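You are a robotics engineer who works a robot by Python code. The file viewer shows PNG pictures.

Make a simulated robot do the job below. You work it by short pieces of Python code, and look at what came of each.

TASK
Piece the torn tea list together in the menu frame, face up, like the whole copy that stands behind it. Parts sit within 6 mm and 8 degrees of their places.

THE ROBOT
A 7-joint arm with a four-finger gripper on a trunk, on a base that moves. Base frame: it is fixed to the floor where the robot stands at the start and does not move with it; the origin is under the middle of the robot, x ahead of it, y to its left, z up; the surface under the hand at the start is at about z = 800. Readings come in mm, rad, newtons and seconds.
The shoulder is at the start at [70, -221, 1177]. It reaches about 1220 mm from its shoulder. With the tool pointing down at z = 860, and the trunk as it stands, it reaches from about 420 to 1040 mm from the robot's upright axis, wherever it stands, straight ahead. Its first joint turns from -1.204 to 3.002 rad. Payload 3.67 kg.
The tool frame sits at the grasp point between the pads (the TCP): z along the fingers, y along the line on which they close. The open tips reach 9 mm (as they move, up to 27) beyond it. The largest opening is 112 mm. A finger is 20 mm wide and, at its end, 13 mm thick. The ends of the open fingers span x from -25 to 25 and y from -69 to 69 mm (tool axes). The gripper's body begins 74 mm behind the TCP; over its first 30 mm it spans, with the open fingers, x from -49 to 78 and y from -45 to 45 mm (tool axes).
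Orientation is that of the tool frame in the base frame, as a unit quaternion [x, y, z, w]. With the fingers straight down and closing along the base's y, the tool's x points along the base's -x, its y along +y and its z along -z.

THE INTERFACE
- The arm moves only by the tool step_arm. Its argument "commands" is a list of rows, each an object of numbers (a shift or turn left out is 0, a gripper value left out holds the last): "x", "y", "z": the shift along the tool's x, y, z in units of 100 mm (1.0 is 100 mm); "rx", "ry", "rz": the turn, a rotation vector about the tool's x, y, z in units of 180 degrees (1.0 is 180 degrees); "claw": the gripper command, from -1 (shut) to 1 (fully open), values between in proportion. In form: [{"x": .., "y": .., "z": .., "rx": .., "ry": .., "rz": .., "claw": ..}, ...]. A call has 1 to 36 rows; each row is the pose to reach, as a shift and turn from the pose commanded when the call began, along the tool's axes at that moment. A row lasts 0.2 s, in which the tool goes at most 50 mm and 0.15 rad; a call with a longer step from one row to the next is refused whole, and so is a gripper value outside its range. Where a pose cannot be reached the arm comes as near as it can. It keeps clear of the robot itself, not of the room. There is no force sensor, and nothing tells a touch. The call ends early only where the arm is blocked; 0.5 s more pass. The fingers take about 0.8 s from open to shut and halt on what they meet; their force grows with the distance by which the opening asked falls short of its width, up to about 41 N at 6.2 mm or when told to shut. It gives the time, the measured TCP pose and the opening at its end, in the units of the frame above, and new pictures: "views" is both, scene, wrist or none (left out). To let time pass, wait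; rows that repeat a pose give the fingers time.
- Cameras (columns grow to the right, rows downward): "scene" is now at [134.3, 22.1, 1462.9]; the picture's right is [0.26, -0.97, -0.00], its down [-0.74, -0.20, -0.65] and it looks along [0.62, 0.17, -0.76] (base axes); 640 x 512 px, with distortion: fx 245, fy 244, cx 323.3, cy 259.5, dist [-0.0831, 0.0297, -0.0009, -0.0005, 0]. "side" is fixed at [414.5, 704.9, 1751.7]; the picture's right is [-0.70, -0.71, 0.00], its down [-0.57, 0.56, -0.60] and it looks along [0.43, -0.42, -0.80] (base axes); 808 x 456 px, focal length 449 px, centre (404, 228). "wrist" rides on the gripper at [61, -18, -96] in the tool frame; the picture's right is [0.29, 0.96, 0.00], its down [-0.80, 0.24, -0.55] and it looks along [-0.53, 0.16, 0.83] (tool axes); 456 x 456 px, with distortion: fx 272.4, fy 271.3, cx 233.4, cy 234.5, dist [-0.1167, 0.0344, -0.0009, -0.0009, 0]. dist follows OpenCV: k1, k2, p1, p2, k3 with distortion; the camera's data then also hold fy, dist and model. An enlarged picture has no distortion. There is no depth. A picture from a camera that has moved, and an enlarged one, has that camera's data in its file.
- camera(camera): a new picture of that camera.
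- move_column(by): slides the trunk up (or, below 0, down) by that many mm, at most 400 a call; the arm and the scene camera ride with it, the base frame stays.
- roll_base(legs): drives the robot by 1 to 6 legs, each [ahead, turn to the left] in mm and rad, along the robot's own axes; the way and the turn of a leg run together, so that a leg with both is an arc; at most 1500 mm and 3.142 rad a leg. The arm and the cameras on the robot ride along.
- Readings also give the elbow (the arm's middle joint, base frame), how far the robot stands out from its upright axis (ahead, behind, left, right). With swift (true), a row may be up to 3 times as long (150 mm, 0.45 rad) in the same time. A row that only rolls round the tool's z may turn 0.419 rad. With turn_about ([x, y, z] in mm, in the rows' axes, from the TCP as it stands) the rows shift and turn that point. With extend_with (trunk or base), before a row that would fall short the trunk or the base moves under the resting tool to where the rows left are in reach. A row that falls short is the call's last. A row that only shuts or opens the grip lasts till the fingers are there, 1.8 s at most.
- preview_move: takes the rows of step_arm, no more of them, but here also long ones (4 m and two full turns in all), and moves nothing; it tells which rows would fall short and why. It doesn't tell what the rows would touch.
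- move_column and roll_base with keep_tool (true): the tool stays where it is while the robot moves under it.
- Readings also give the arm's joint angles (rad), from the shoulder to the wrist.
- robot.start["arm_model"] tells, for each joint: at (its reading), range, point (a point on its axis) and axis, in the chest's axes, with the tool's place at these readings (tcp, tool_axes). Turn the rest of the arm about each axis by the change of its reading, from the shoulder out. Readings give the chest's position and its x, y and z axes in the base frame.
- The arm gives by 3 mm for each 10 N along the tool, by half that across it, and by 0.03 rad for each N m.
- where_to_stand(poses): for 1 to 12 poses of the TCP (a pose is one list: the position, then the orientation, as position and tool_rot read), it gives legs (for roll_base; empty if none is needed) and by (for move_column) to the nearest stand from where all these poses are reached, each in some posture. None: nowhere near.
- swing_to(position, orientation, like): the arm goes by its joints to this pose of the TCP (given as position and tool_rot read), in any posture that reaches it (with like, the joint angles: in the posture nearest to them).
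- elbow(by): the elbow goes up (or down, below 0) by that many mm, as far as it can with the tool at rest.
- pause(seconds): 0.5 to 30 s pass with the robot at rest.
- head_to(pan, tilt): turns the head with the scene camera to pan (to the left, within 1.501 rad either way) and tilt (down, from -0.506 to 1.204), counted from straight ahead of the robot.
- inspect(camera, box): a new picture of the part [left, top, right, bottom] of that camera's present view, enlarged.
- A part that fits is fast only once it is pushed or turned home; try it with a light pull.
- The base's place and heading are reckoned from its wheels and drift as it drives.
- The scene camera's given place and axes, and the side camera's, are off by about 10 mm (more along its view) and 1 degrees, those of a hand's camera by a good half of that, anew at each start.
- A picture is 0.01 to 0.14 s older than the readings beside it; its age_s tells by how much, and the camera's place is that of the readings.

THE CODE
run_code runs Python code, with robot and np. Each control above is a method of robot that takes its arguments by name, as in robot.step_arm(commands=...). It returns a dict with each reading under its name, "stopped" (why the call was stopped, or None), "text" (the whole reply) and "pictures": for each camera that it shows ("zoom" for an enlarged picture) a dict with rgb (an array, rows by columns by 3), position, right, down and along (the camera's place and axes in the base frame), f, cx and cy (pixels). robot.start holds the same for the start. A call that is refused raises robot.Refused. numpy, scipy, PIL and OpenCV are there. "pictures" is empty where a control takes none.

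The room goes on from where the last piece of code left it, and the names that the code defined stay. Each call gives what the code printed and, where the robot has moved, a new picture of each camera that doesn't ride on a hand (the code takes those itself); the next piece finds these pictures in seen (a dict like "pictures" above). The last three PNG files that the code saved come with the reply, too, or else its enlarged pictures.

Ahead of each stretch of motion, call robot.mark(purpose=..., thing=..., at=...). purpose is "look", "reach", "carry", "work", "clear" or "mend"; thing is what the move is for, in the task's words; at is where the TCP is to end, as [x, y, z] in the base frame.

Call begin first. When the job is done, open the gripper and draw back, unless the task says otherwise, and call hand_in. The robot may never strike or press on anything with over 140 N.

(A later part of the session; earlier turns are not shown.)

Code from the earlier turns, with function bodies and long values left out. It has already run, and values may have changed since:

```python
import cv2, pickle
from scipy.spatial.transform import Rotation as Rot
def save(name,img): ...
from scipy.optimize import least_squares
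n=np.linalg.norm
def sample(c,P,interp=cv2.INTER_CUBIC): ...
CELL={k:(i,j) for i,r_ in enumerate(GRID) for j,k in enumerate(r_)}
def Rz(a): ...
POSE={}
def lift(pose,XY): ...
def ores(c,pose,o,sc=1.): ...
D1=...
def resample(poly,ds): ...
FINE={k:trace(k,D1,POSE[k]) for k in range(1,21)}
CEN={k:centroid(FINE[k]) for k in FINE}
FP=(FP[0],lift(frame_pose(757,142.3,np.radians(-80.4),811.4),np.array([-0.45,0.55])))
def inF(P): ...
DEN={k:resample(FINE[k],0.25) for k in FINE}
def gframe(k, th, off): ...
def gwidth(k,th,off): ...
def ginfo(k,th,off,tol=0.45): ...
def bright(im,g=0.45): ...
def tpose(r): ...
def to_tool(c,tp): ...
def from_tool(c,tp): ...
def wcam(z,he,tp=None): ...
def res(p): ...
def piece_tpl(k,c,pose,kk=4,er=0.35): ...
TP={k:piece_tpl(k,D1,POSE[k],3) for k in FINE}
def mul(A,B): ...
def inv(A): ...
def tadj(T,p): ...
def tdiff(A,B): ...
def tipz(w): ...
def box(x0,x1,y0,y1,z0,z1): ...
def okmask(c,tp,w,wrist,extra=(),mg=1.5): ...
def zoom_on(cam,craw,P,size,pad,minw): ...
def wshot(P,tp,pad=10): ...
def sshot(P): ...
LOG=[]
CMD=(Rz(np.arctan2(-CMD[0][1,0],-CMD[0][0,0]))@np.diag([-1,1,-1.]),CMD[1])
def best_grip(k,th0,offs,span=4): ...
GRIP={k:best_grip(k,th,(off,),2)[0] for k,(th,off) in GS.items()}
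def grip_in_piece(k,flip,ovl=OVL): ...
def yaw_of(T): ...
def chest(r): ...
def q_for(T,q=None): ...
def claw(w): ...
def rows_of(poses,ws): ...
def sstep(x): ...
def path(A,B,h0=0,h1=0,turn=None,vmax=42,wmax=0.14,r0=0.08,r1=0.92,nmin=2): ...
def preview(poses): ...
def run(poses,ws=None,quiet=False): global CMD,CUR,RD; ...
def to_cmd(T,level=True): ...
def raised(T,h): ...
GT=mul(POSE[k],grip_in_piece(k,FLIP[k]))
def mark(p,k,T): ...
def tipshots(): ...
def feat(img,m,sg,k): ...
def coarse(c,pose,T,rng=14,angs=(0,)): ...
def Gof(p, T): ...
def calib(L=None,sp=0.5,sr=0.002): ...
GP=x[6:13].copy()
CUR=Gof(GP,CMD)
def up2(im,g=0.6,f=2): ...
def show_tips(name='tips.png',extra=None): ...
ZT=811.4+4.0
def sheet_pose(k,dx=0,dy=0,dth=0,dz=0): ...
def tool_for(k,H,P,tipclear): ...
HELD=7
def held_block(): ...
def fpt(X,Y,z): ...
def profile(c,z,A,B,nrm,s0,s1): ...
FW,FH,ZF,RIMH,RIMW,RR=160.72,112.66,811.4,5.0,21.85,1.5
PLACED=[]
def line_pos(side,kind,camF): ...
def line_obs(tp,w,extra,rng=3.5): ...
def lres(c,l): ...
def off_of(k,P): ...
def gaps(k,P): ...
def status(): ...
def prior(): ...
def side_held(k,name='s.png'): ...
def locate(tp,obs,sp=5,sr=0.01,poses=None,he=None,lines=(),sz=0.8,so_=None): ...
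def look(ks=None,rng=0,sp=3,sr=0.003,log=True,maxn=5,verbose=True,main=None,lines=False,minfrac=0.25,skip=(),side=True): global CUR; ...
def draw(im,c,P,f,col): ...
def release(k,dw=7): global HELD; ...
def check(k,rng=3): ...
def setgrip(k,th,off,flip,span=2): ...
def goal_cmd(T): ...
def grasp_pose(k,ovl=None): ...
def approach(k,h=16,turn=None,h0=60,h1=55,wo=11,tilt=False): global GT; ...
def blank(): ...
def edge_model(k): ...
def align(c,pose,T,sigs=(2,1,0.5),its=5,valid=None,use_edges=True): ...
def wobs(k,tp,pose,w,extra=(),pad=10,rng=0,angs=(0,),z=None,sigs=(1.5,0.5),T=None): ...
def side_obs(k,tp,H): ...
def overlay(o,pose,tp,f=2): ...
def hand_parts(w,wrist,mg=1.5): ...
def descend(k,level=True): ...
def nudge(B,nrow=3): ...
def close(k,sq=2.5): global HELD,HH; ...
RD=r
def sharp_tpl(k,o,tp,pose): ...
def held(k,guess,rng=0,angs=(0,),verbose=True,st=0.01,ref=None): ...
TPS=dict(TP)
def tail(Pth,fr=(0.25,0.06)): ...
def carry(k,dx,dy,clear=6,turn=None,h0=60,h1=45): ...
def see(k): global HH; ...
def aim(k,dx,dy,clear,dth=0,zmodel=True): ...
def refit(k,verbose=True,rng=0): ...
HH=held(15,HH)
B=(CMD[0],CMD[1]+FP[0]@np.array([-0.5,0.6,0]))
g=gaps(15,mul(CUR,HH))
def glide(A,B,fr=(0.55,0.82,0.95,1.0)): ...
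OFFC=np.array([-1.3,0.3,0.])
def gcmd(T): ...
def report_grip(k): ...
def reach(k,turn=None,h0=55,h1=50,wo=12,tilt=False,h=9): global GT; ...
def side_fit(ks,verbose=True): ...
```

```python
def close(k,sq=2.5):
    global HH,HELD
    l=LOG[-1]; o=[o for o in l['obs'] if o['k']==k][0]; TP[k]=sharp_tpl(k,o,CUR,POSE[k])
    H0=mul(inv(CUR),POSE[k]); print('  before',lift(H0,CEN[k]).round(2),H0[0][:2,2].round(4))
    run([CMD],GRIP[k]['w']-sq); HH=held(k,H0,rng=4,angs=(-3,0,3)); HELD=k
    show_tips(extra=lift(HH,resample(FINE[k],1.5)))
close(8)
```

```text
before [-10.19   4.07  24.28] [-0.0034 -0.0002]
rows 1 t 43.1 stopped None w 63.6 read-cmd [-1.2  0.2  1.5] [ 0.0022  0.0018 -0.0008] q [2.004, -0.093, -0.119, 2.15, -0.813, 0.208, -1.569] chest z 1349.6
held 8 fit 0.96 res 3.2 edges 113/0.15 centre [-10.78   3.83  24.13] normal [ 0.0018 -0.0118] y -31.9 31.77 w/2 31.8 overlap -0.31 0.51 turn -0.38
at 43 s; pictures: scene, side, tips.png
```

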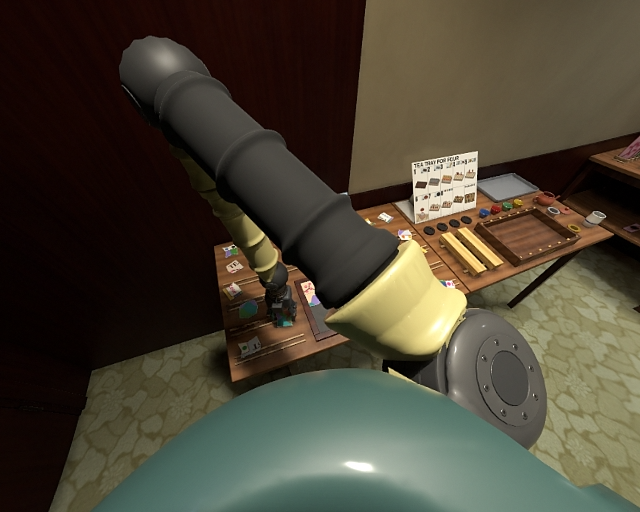

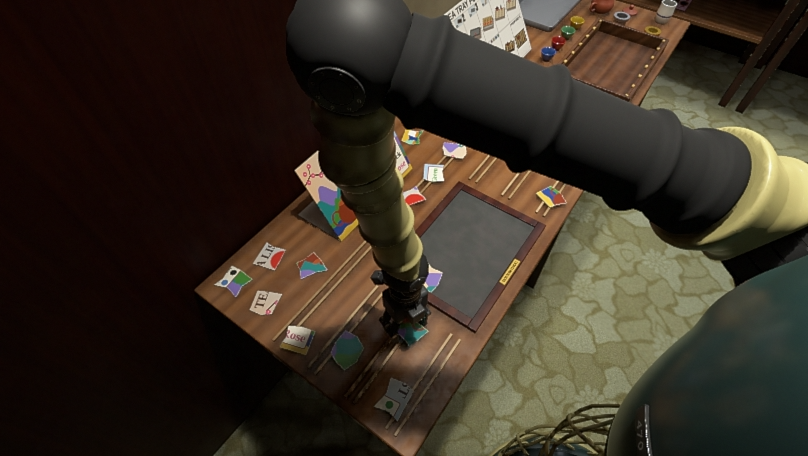

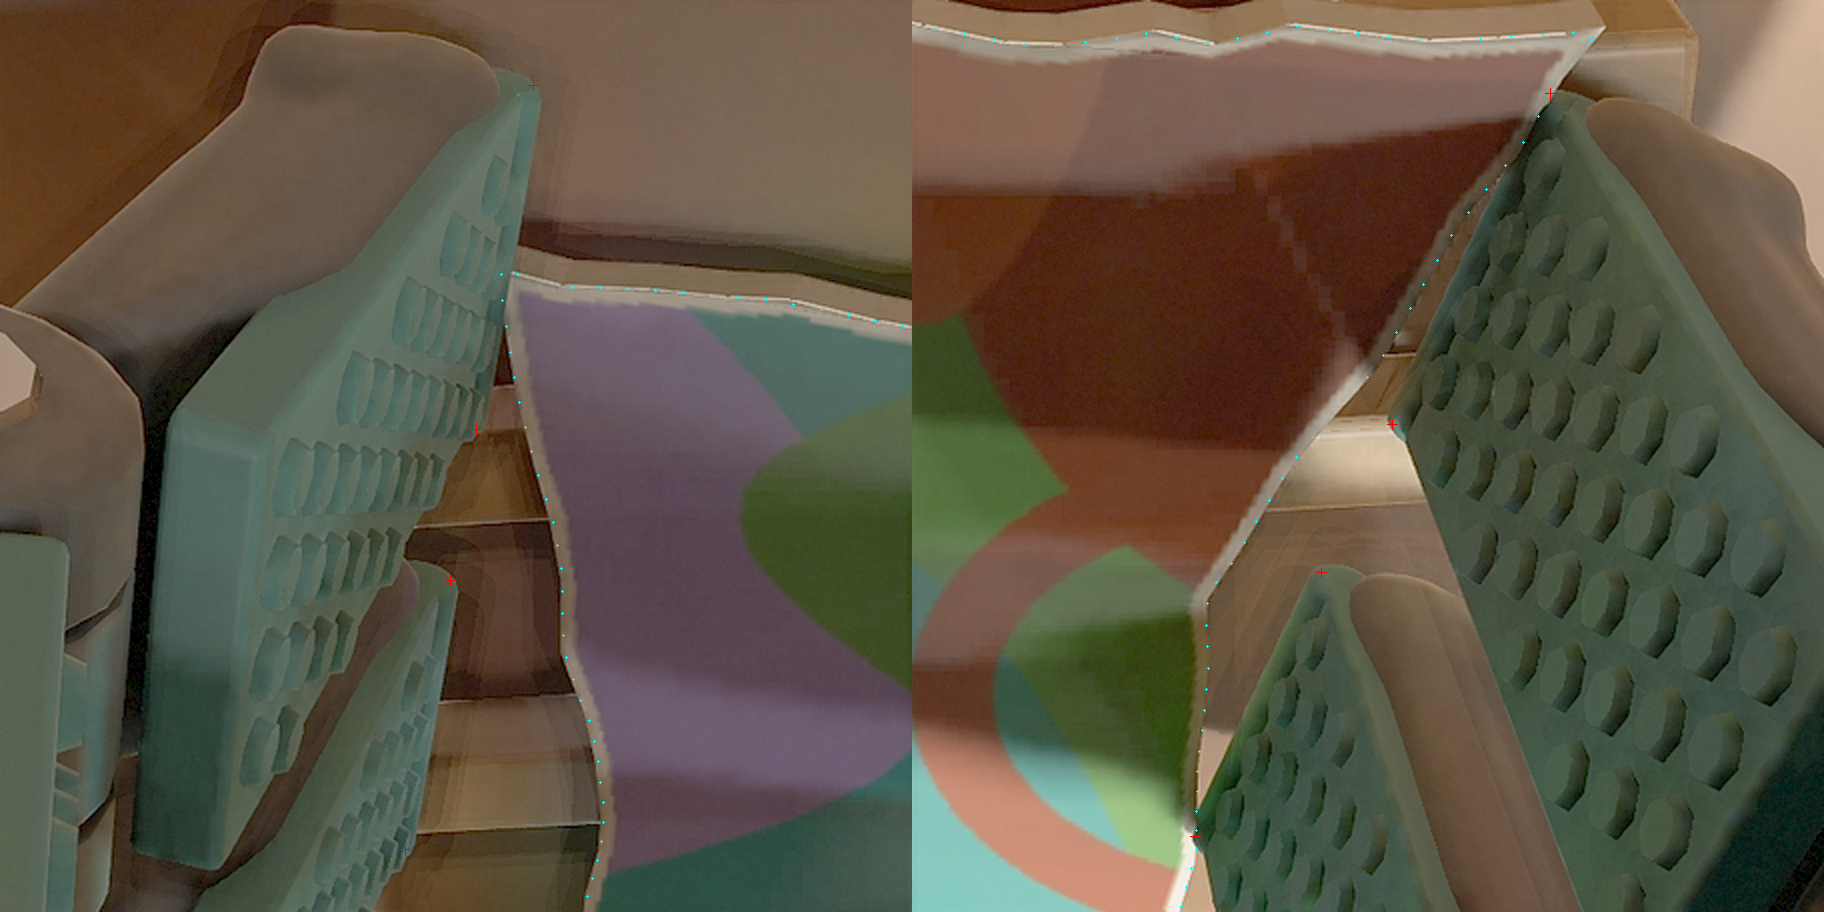

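```python
from scipy.spatial import cKDTree
from scipy.optimize import minimize
def obstacles(k):
    P=[];N=[]
    for j in PLACED:
        if j!=k and max(abs(CELL[j][0]-CELL[k][0]),abs(CELL[j][1]-CELL[k][1]))<=1:
            p=inF(lift(POSE[j],DEN[j]))[:,:2]; t=np.roll(p,-2,0)-np.roll(p,2,0); t/=n(t,axis=1,keepdims=True); P.append(p); N.append(np.c_[t[:,1],-t[:,0]])
    return (cKDTree(np.vstack(P)),np.vstack(P),np.vstack(N)) if P else None
def mingap(k,o,ob):
    q=inF(lift(sheet_pose(k,o[0],o[1],np.radians(o[2])),DEN[k][::4]))[:,:2]; g=min(FW-np.abs(q[:,0]).max(),FH-np.abs(q[:,1]).max())
    if ob:
        d,i=ob[0].query(q,distance_upper_bound=8); m=np.isfinite(d)
        if m.any(): g=min(g,(d[m]*np.sign(((q[m]-ob[1][i[m]])*ob[2][i[m]]).sum(1))).min())
    return g
def spot(k,want,g0):
    """pose nearest to 'want' that keeps g0 from all neighbours and rims (or as much as there is)"""
    ob=obstacles(k); f=lambda o:(o[0]-want[0])**2+(o[1]-want[1])**2+3*o[2]**2+60*max(0,g0-mingap(k,o,ob))**2+20*max(0,g0-mingap(k,o,ob))
    best=min((minimize(f,np.r_[s_,0],method='Nelder-Mead',options=dict(xatol=.02,fatol=.002,initial_simplex=np.r_[s_,0]+np.vstack([np.zeros(3),np.eye(3)*[1,1,.5]]))) for s_ in(np.array(want,float),np.array(want)+[1.5,-1.5])),key=lambda r:r.fun)
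    return best.x,mingap(k,best.x,ob)
def wanted(k): i,j=CELL[k]; return np.array([-min(1.2+0.7*j,3.0),min(1.0+0.6*i,2.2)])
def tool_at(k,o,clear):
    P=sheet_pose(k,o[0],o[1],np.radians(o[2])); return tool_for(k,HH,P,clear)
def see(k,skip=()):
    global HH
    HH=held(k,HH,rng=3); look(rng=4,lines=True,skip=skip); status()
def carry(k,clear=2.4,g0=2.2,turn=None,h0=60,h1=45,skip=()):
    o,g=spot(k,wanted(k),g0); print('  entry',o.round(2),'gap',round(g,2))
    B=gcmd(tool_at(k,o,clear)); A=raised(B,9); Pth=path(CMD,A,h0,h1,turn=turn,vmax=40)+glide(A,B,(0.45,0.75,0.92,0.99,1)); t=preview(Pth)
    if 'every row' not in t: print(t); raise RuntimeError('reach')
    mark('carry',k,B); run(Pth); see(k,skip)
def wpic(): save('w.png',up2(robot.camera(camera='wrist')['pictures']['wrist']['rgb'],.7))
carry(8,h0=50,h1=35); wpic()
```

```text
entry [ 1.08 -0.38  0.11] gap 2.2
rows 18 t 47.0 stopped None w 63.6 read-cmd [-1.4  1.  -0.5] [0.0028 0.0001 0.0058] q [2.028, 0.262, -0.222, 2.262, -0.34, 0.264, -1.089] chest z 1346.0
held 8 fit 0.92 res 0.9 edges 116/0.15 centre [-10.87   3.79  24.02] normal [-0.0027 -0.0074] y -31.89 31.67 w/2 31.8 overlap 0.08 0.58 turn 0.1
  side 0.87 0.76 res 5.2 moved [ 0.03  0.06 -0.01]
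look [(7, 0.99, 0.44, 2.7)] [('Lout', 12, -0.01), ('Lout', 3, -0.03), ('Bin', 9, 0.02), ('Bout', 12, -0.05), ('Bin', 7, 0.04)]
  corr [-0.28 -0.66 -0.07] sd [0.07 0.07 0.04] off cmd [-1.4  -0.08 -0.07] [0.0019 0.0013 0.0044]
  piece off [ 1.34 -0.59  2.62  0.25] gaps {'L': 2.39, 15: 2.46} tips above faces 2.24 2.42 bottom -1.67 -1.05
at 47 s; pictures: scene, side, w.png
```

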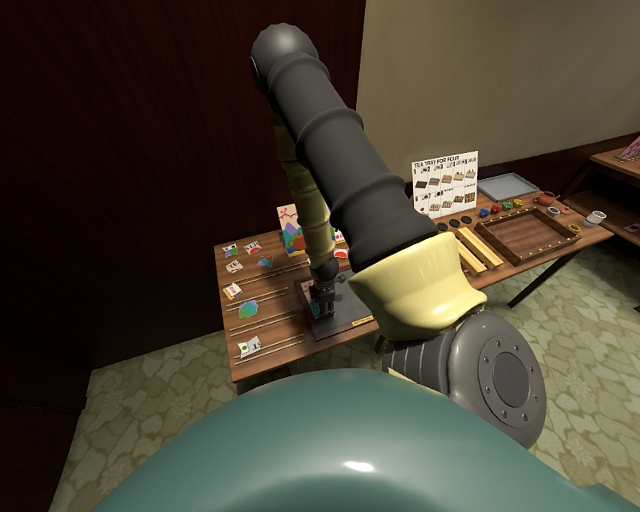

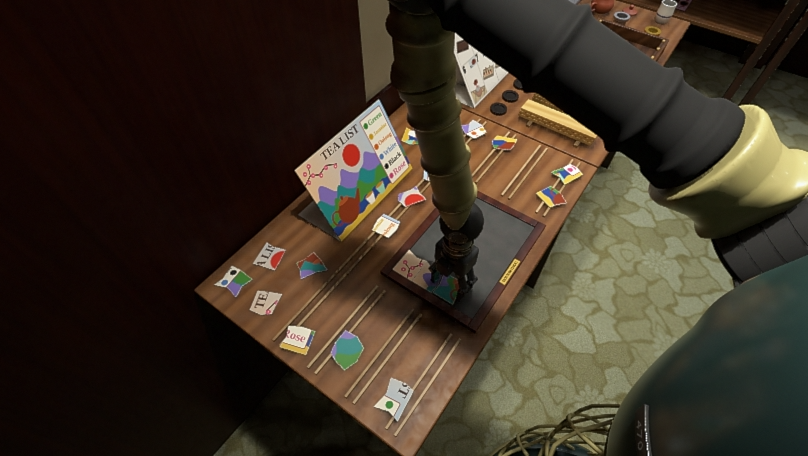

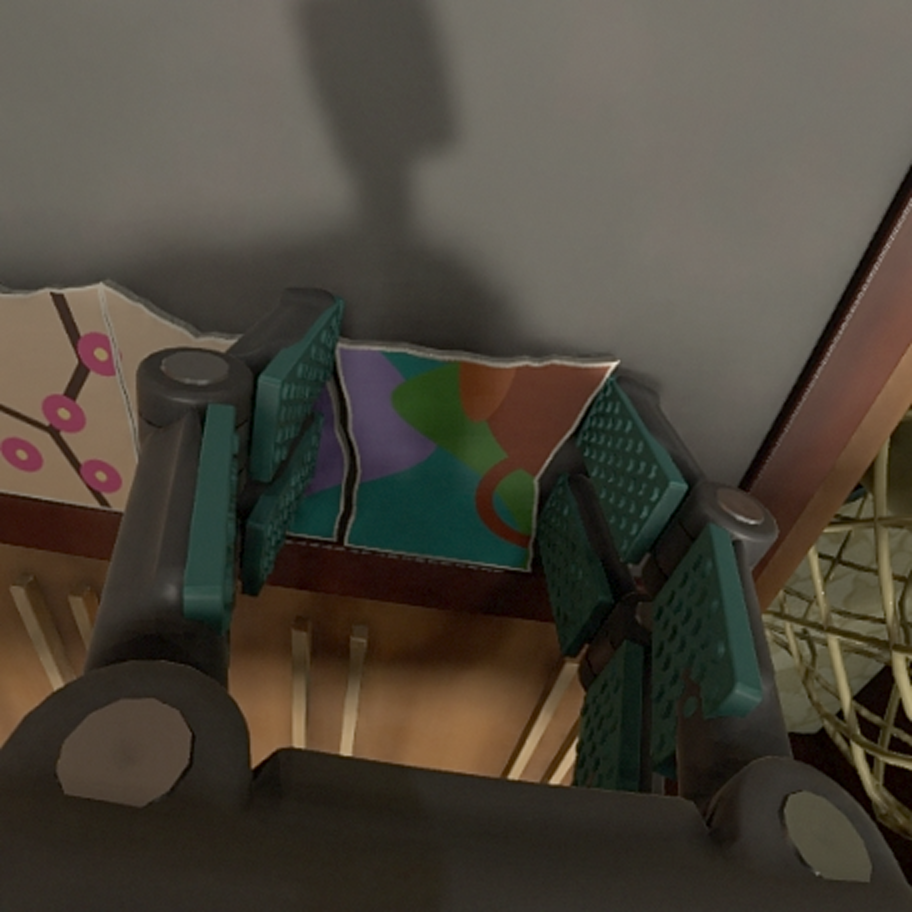

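```python
def slide(k,g0=0.1,over=0.7,clear=2.35,skip=(),want=None):
    o,g=spot(k,wanted(k) if want is None else want,g0); cur=off_of(k,mul(CUR,HH)); d=o[:2]-cur[:2]; ov=np.sign(d)*np.minimum(over,np.abs(d)*.5)
    print('  home',o.round(2),'gap',round(g,2))
    B=aim(k,o[0]+ov[0],o[1]+ov[1],clear,o[2]); mark('carry',k,B); run(glide(CMD,B,(0.35,0.7,0.92,1))); see(k,skip)
slide(8); blank()
```

```text
home [-0.99  1.92  0.05] gap 0.1
rows 4 t 47.8 stopped None w 63.6 read-cmd [-1.4  0.2 -0. ] [ 0.0027  0.0029 -0.0004] q [2.03, 0.26, -0.218, 2.257, -0.335, 0.255, -1.084] chest z 1346.0
held 8 fit 0.92 res 0.3 edges 116/0.15 centre [-10.9    3.82  24.07] normal [-0.0024 -0.0068] y -31.85 31.72 w/2 31.8 overlap 0.04 0.5 turn 0.03
  side 0.87 0.74 res 4.8 moved [0.06 0.01 0.  ]
look [(7, 0.99, 0.45, 3.5)] [('Lout', 12, -0.0), ('Lout', 3, -0.06), ('Bin', 9, 0.09), ('Bout', 12, -0.03), ('Bin', 8, -0.03)]
  corr [-0.34 -0.95  0.08] sd [0.07 0.07 0.04] off cmd [-1.76 -1.03  0.08] [ 0.0021  0.0021 -0.0006]
  piece off [-0.87  2.12  2.67 -0.27] gaps {'L': 0.06, 15: -0.27} tips above faces 2.31 2.55 bottom -1.64 -1.01
at 48 s; pictures: scene, side, x.png
```

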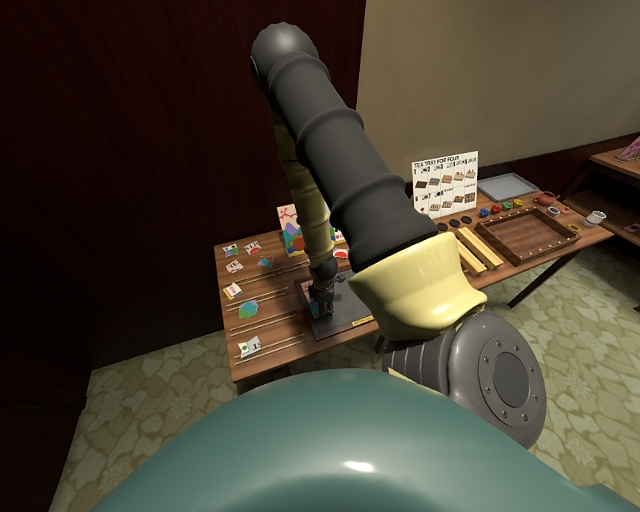

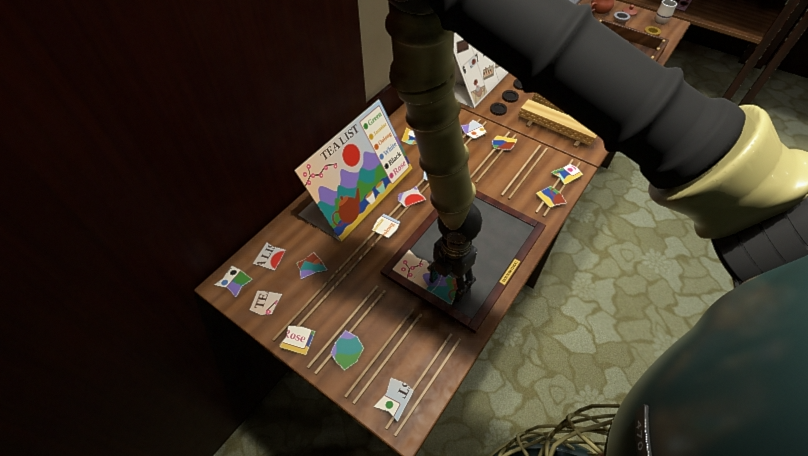

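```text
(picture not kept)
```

```python
def flat(P,k): zz=lift(P,FINE[k])[:,2]-ZT; return zz.max()<0.9 and zz.min()>-1.2
release(8); P=check(8)
if flat(P,8):
    setgrip(17,90,0,1); et=reach(17); side_fit(PLACED)
```

```text
rows 1 t 48.4 stopped None w 70.5 read-cmd [-0.2 -0.1  1.4] [ 0.0027  0.0029 -0.0004] q [2.032, 0.262, -0.216, 2.257, -0.335, 0.251, -1.082] chest z 1346.0
placed 8 fit 0.92 side 0.89 off [-1.21  2.69 -0.32  0.33] face z -0.61 0.02 gaps {'L': -0.19, 15: -0.83}
17 th 89.8 off 0 w 58.8 stab 20 cover 25 [5. 7.] [-25.  25.] yaw -15 -> 99 rim clearance 7.6 -15.3
rows 23 t 53.9 stopped None w 70.5 read-cmd [-0.9  3.1 -0.9] [-0.0022 -0.0017  0.0019] q [2.588, 1.044, -0.949, 2.028, 0.086, 0.017, -0.545] chest z 1346.9
look [(17, 0.96, 1.0, 1.7)] []
  corr [-0.75  1.5  -1.68] sd [0.1  0.08 0.18] off cmd [-1.52  1.29 -1.68] [-0.0009 -0.0024  0.0026]
  to grip, tool axes [-0.47 -0.9  -1.67] rot [ 0.0022  0.0005 -0.0026]
  side 7 [-1.36  0.99  0.05] -> [-1.96  1.19  0.07] res 1.4 fit 0.99
  side 15 [-0.49  1.35  0.49] -> [-0.85  1.8   0.83] res 4.1 fit 1.0
  side 8 [-1.21  2.69  0.33] -> [-1.37  2.76  0.27] res 4.2 fit 1.0
at 54 s; pictures: scene, side, w.png
```

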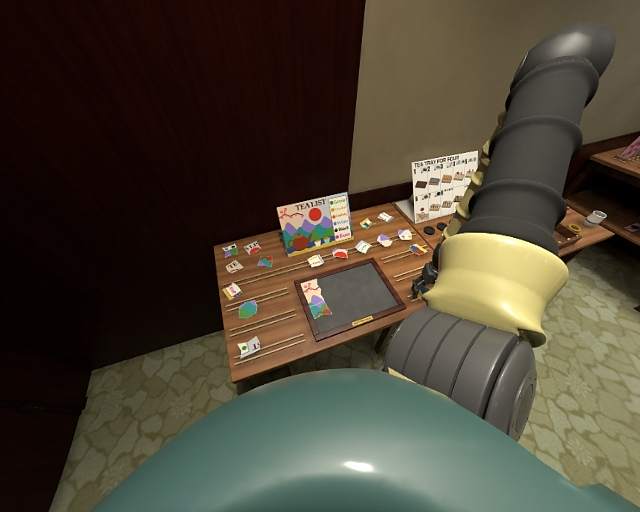

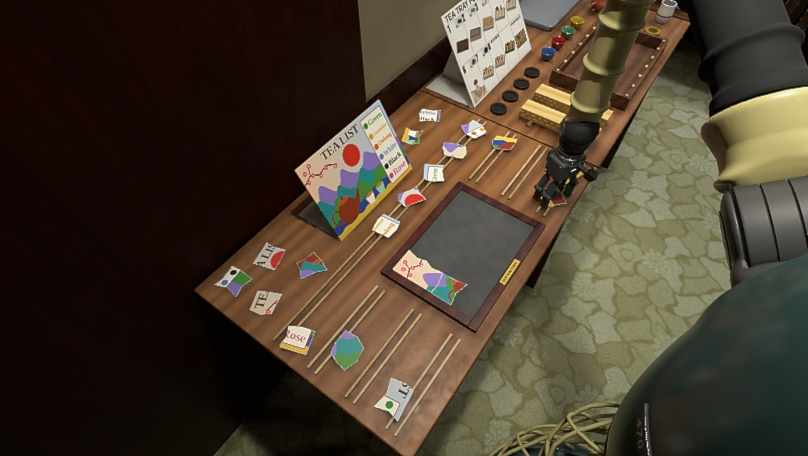

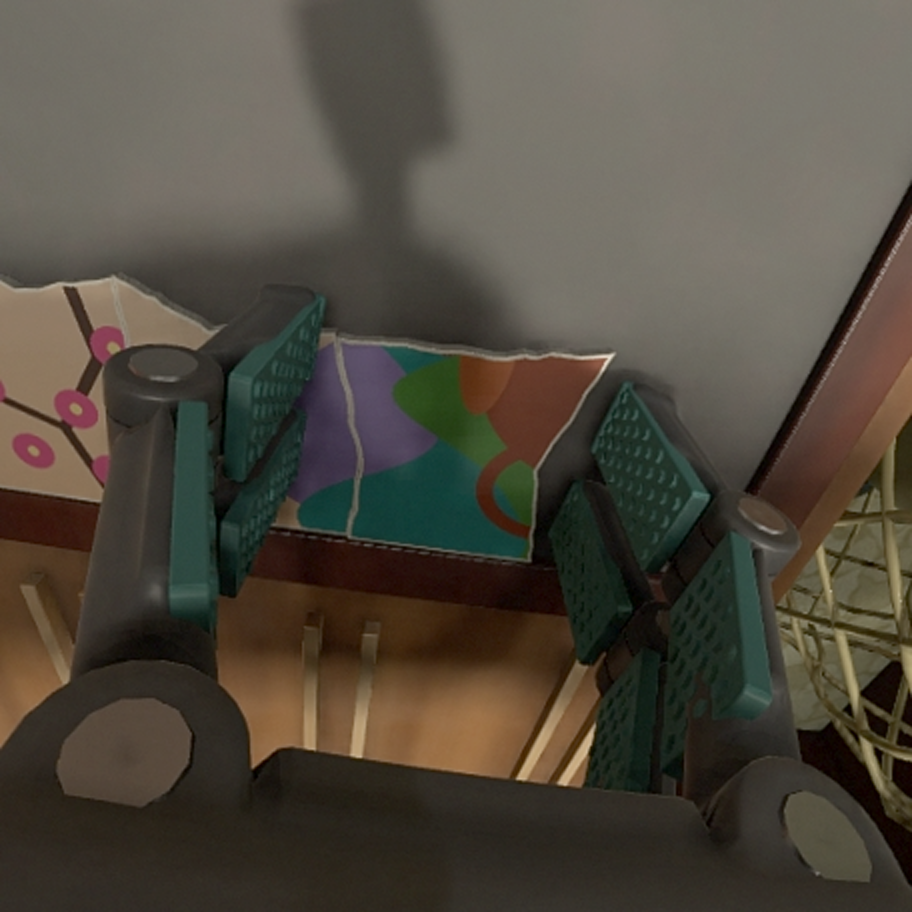

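```python
def frame_check(ref=None):
    out={}
    for nm,A,B,nr,o0 in[('L',(0,-100),(0,-70),(-1,0),178),('L2',(0,60),(0,95),(-1,0),178),('R',(0,-20),(0,20),(1,0),181),('T',(-140,0),(-100,0),(0,1),131),('T2',(100,0),(140,0),(0,1),131),('B',(-140,0),(-100,0),(0,-1),130),('B2',(100,0),(140,0),(0,-1),130)]:
        P=lift(FP0,np.array([A,B])+np.array(nr)*(o0+5)); z=sshot(P); pr=[]
        for c in(D1,z):
            sv=np.arange(o0-6,o0+14,0.05); t=np.linspace(0,1,60)[None,:,None]; XY=np.array(A)+(np.array(B)-np.array(A))*t+sv[:,None,None]*np.array(nr)
            pr.append(np.gradient(cv2.GaussianBlur(np.log(sample(c,lift(FP0,XY)).astype(float).mean(1)+5),(1,0),sigmaX=.01,sigmaY=4),axis=0))
        sc=[(pr[0][60:-60]*pr[1][60+s_:len(sv)-60+s_]).sum()/n(pr[0][60:-60])/n(pr[1][60+s_:len(sv)-60+s_]) for s_ in range(-59,60)]
        out[nm]=(round((np.argmax(sc)-59)*.05,2),round(float(max(sc)),2))
    print('frame edges, outward shift',{k:(float(v[0]),v[1]) for k,v in out.items()}); return out
FP0=FP; frame_check()
z=sshot(lift(FP,np.array([[-165,115],[-100,115],[-165,50],[-100,50]]))); z2=sshot(lift(FP,np.array([[-165,-55],[-100,-55],[-165,10],[-100,10]])))
save('s.png',np.vstack([up2(z['rgb'],.7),up2(z2['rgb'],.7)]))
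```

```text
frame edges, outward shift {'L': (0.6, 1.0), 'L2': (0.55, 1.0), 'R': (-0.55, 1.0), 'T': (0.3, 1.0), 'T2': (0.25, 1.0), 'B': (-0.25, 1.0), 'B2': (-0.2, 0.99)}
at 54 s; pictures: s.png
```

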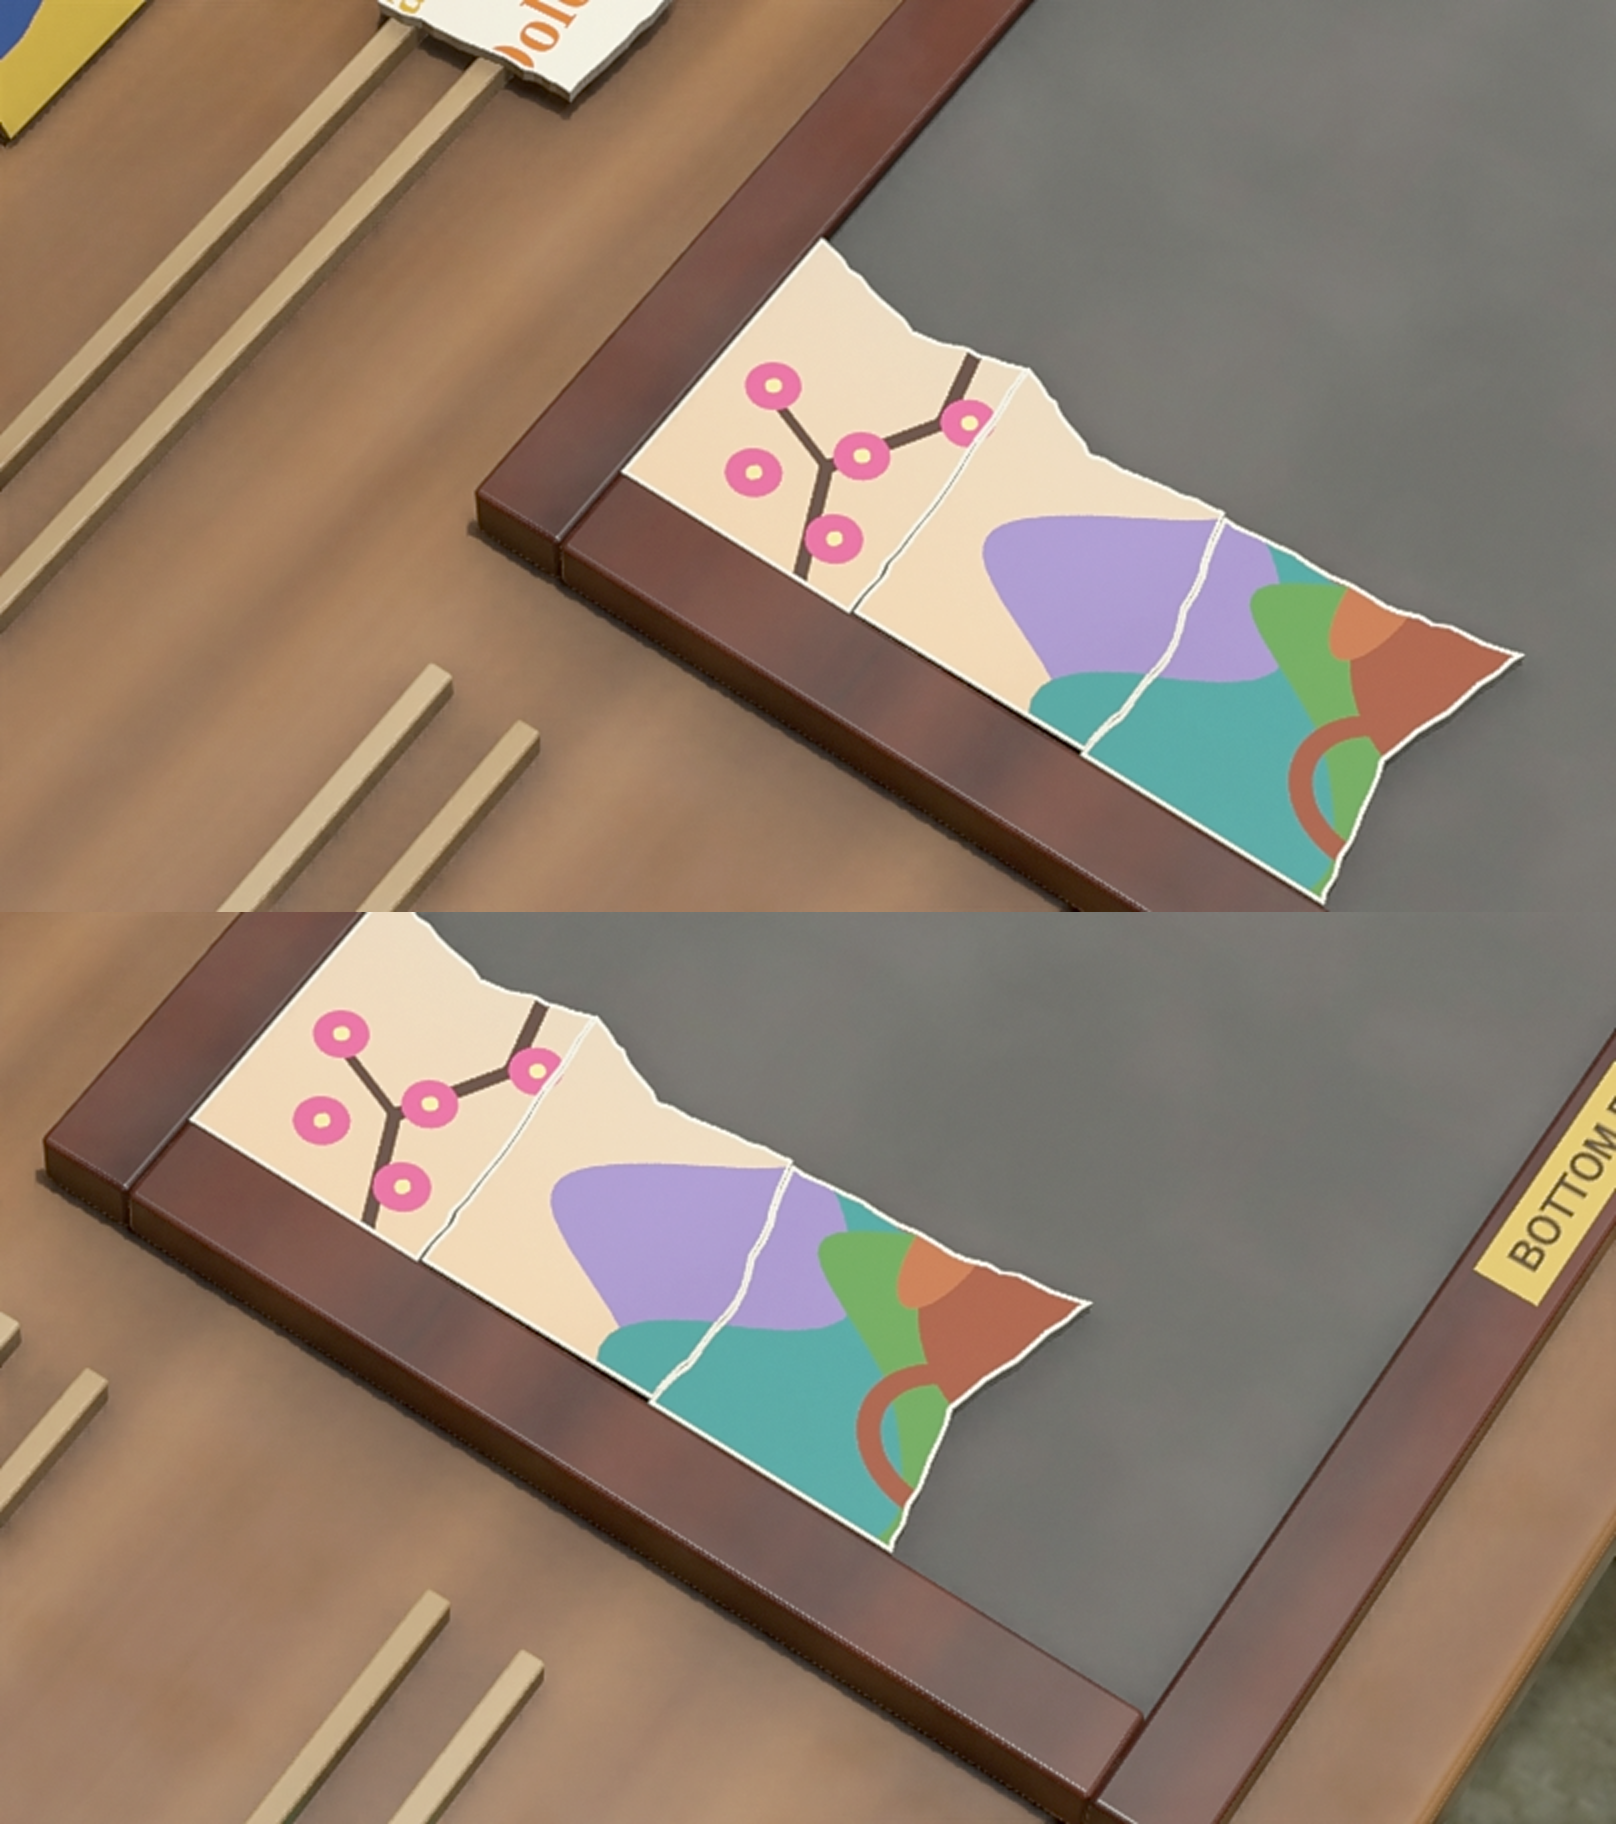

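```python
for k in(10,12,6,9,3,19):
    z=sshot(lift(POSE[k],FINE[k])); o=align(z,POSE[k],TPS[k],sigs=(1.5,.5),use_edges=False)
    print(k,round(o['fit'],3),((POSE[k][0]@np.r_[o['d'].reshape(4,2).mean(0),0])@FP[0]).round(2))
blank()
```

```text
10 0.999 [ 0.03 -0.   -0.  ]
12 0.997 [-0.02  0.    0.  ]
6 0.999 [0.   0.02 0.  ]
9 0.995 [ 0.   -0.04  0.01]
3 0.995 [ 0.   -0.02  0.  ]
19 0.999 [ 0.01 -0.01 -0.  ]
at 54 s; pictures: x.png
```

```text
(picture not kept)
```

```python
import io,contextlib
def update_frame():
    global FP
    with contextlib.redirect_stdout(io.StringIO()): o=frame_check()
    rowsA=dict(L=(-1,0,-85),L2=(-1,0,77),R=(1,0,0),T=(0,1,-120),T2=(0,1,120),B=(0,-1,120),B2=(0,-1,-120))
    A=[];b_=[]
    for k,(v,sc) in o.items():
        if sc>0.93: A.append(rowsA[k]); b_.append(v)
    prev=mul(inv(FP0),FP); p0=np.r_[prev[1][:2],np.arctan2(prev[0][1,0],prev[0][0,0])]
    Wp=np.diag([.05,.05,10]); p=np.linalg.lstsq(np.vstack([np.array(A,float).reshape(-1,3),Wp]),np.r_[b_,Wp@p0],rcond=None)[0]
    new=mul(FP0,(Rz(p[2]),np.r_[p[:2],0])); M=mul(new,inv(FP)); FP=new
    print('  frame shift',p[:2].round(2),'turn',np.degrees(p[2]).round(3),'edges',len(A)); return M
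update_frame()
for k in PLACED: print(k,off_of(k,POSE[k]).round(2),gaps(k,POSE[k]))
def adjust(k,gain=1.0,level=True):
    e=tdiff(GT,CUR); B=(CMD[0],CMD[1]+gain*e[:3]*[0.6,0.6,1]); run(glide(CMD,B,(0.6,0.9,1,1))); look(main=k,rng=3,maxn=3,minfrac=.45); return report_grip(k)
et=adjust(17); blank()
```

```text
frame shift [-0.57  0.25] turn -0.013 edges 7
7 [-1.41  0.91  0.    0.08] {'L': -0.1, 'T': -0.1, 15: -0.47}
15 [-0.29  1.52  0.    0.84] {'L': 0.5, 7: -0.33, 8: -0.43}
8 [-0.8   2.48  0.    0.28] {'L': 0.24, 15: -0.43}
rows 4 t 55.6 stopped None w 70.5 read-cmd [-0.2  0.5  0.2] [-0.0022 -0.0017  0.0019] q [2.597, 1.033, -0.956, 2.039, 0.086, 0.021, -0.543] chest z 1347.6
look [(17, 0.96, 1.0, 1.3)] []
  corr [ 1.24 -0.66 -0.53] sd [0.1  0.08 0.17] off cmd [-0.28  0.63 -0.53] [-0.0005 -0.0022  0.0026]
  to grip, tool axes [ 1.18 -0.05  1.14] rot [ 0.0017  0.0002 -0.0025]
at 56 s; pictures: scene, side, x.png
```

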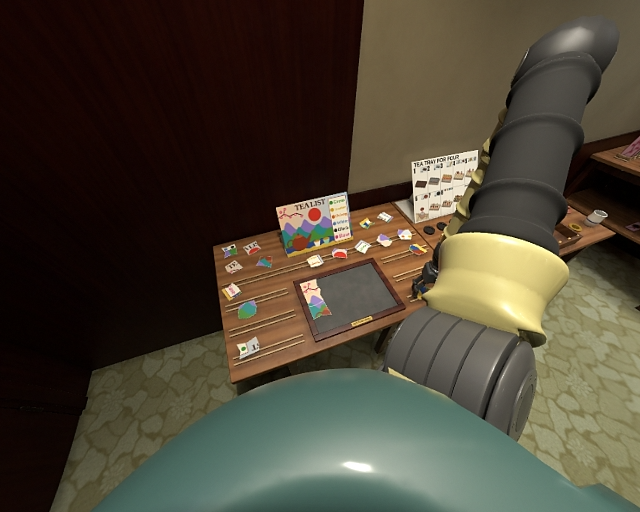

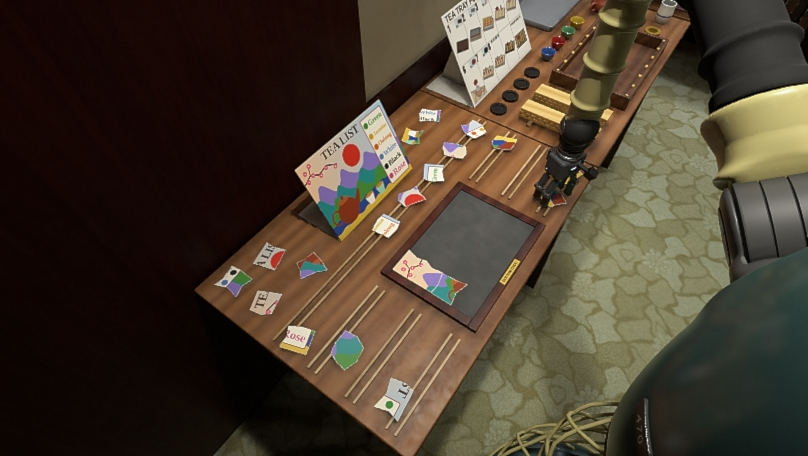

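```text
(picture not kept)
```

```python
et=adjust(17,1.0)
if abs(et[2])<0.6: close(17)
else: blank()
```

```text
rows 4 t 56.7 stopped None w 70.5 read-cmd [-0.4  0.5 -0.3] [-0.002   0.0003  0.0019] q [2.592, 1.044, -0.953, 2.025, 0.084, 0.012, -0.545] chest z 1346.1
look [(17, 0.96, 1.0, 1.5)] []
  corr [-0.3  -0.37 -1.71] sd [0.09 0.08 0.18] off cmd [-0.58  0.26 -1.71] [-0.0003 -0.0022  0.0025]
  to grip, tool axes [ 0.28  0.41 -1.18] rot [ 0.0015  0.0002 -0.0025]
at 57 s; pictures: scene, side, x.png
```

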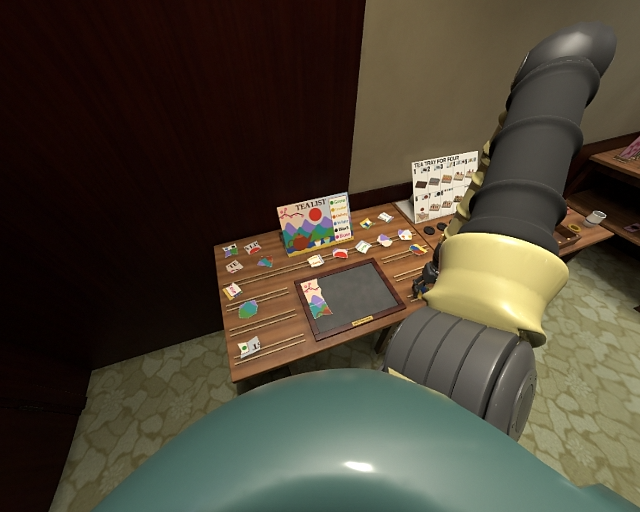

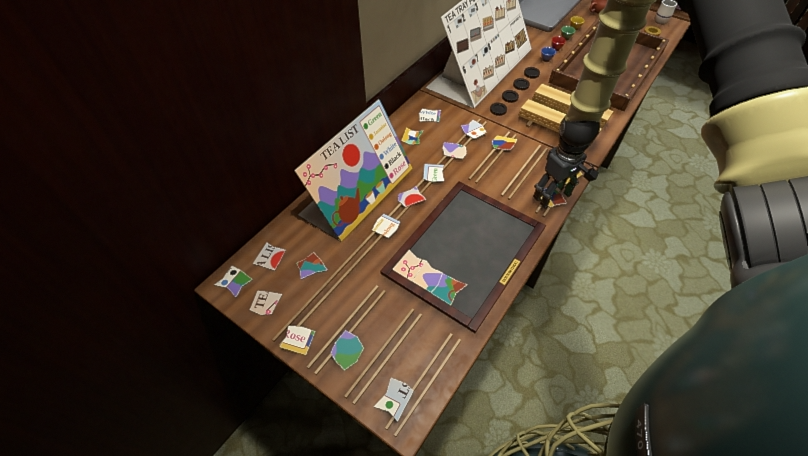

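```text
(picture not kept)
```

```python
close(17)
```

```text
before [ 0.29  1.09 23.52] [-0.0006 -0.0014]
rows 1 t 57.4 stopped None w 58.3 read-cmd [-0.4  0.5 -0.6] [ 0.0042  0.0015 -0.0001] q [2.594, 1.04, -0.955, 2.032, 0.084, 0.014, -0.545] chest z 1347.4
held 17 fit 0.98 res 0.8 edges 93/0.09 centre [ 0.41  0.64 23.08] normal [-0.0039  0.0047] y -29.51 29.39 w/2 29.15 overlap 2.15 1.89 turn 0.24
at 57 s; pictures: scene, side, tips.png
```

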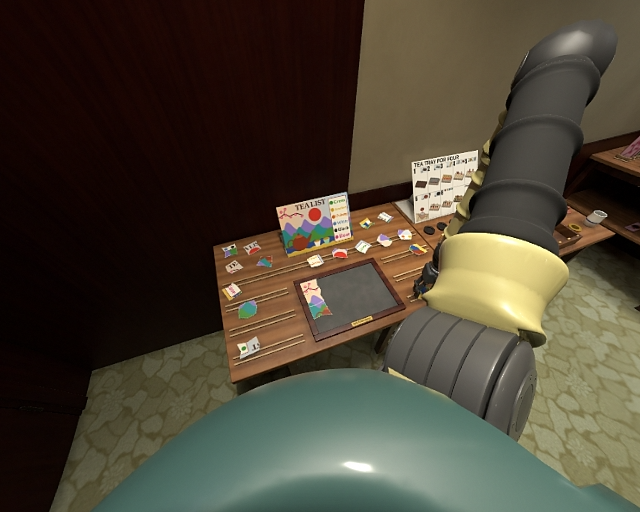

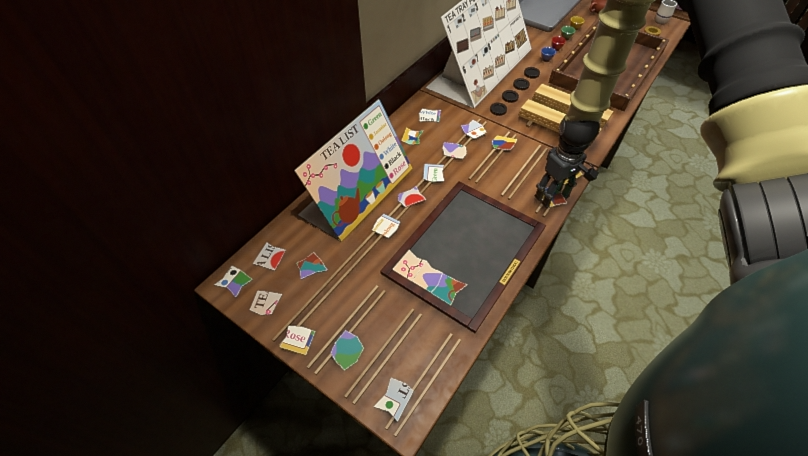

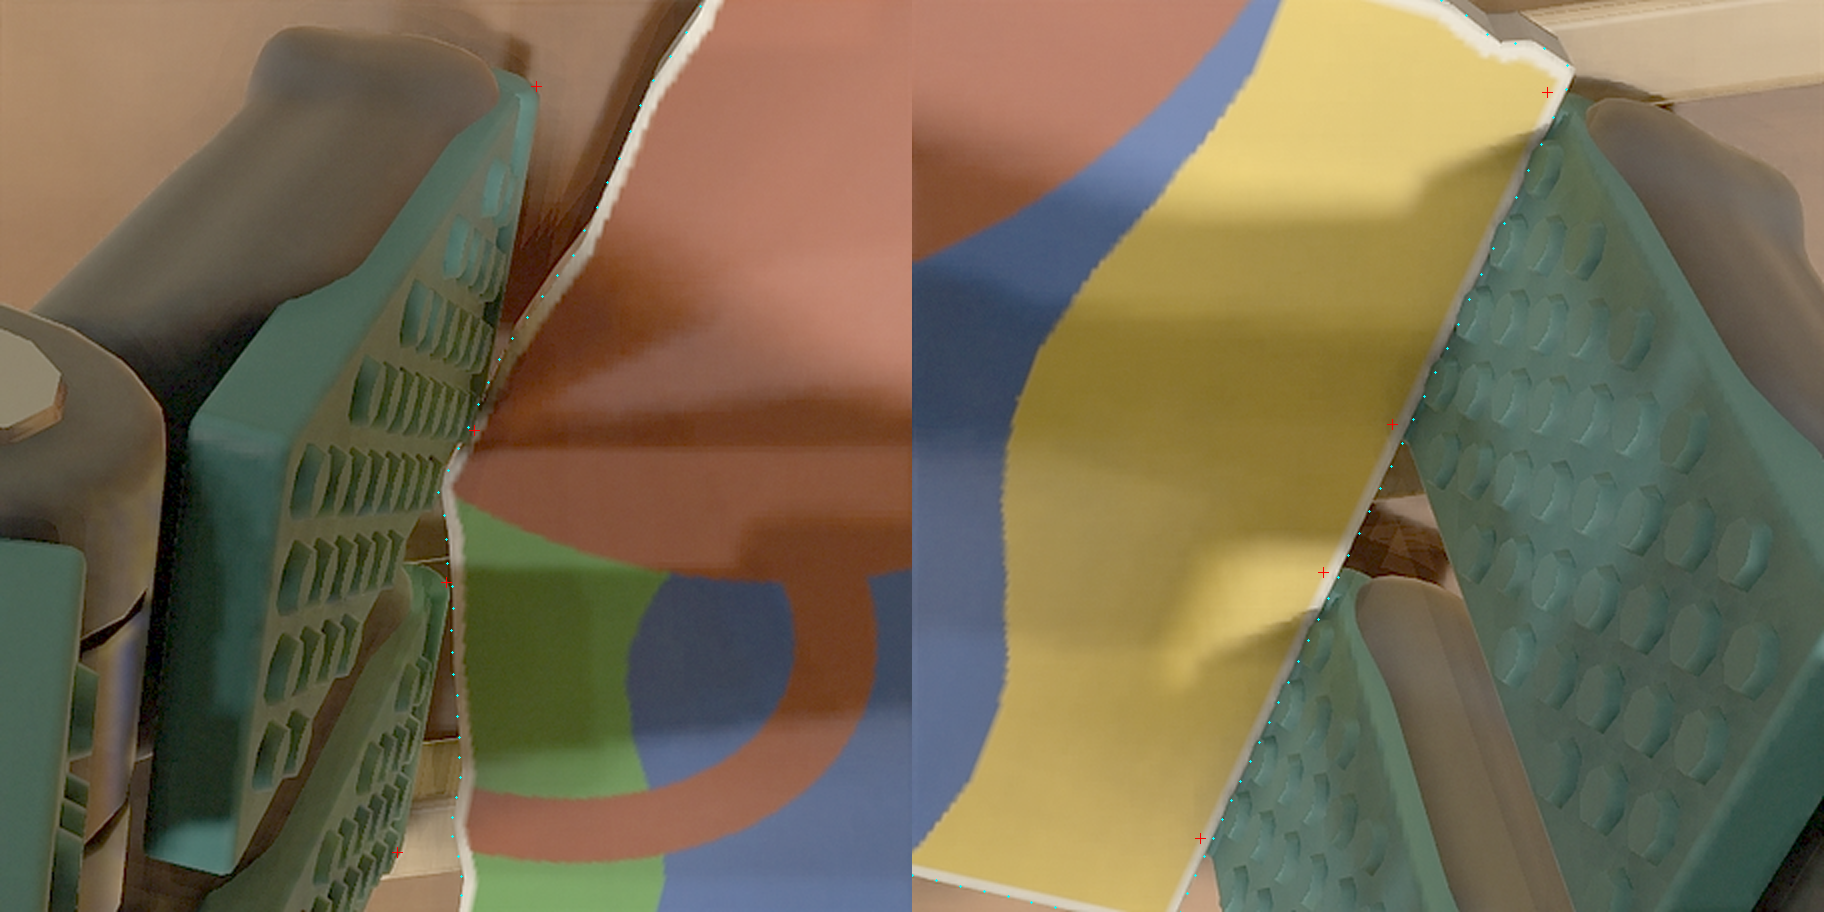

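```python
def wanted(k):
    i,j=CELL[k]; return np.array([-min(1.1+0.6*j,2.6) if j<4 else -1.4,min(1.0+0.6*i,2.0) if i<3 else 0.9])
carry(17,clear=3.5,g0=1.0); wpic()
```

```text
entry [-0.09  0.83 -0.06] gap 1.0
rows 23 t 62.8 stopped None w 58.3 read-cmd [-0.4  1.7  0.2] [ 0.0031 -0.0026 -0.0023] q [1.99, 0.194, -0.204, 2.363, -0.29, 0.398, -1.173] chest z 1345.5
held 17 fit 0.95 res 1.0 edges 94/0.01 centre [ 0.23  0.72 23.56] normal [0.0048 0.0037] y -29.37 29.48 w/2 29.15 overlap 1.6 1.35 turn 0.05
  side 0.96 0.6 res 4.3 moved [ 0.07 -0.27  0.23]
look [(8, 0.94, 0.34, 3.9), (15, 0.97, 0.56, 4.7)] [('Lout', 11, -0.11), ('Lout', 3, 0.14), ('Bin', 10, -0.01), ('Bout', 12, 0.2), ('Bin', 2, -0.13), ('Bout', 2, 0.07)]
  corr [ 0.67  1.28 -0.06] sd [0.06 0.07 0.06] off cmd [-0.96  1.32 -0.06] [ 0.0055  0.0002 -0.0006]
  piece off [-1.33  1.25  4.95 -0.15] gaps {'L': -0.23, 'B': 2.33, 8: 1.67} tips above faces 3.32 3.57 bottom 0.6 1.33
at 63 s; pictures: scene, side, w.png
```

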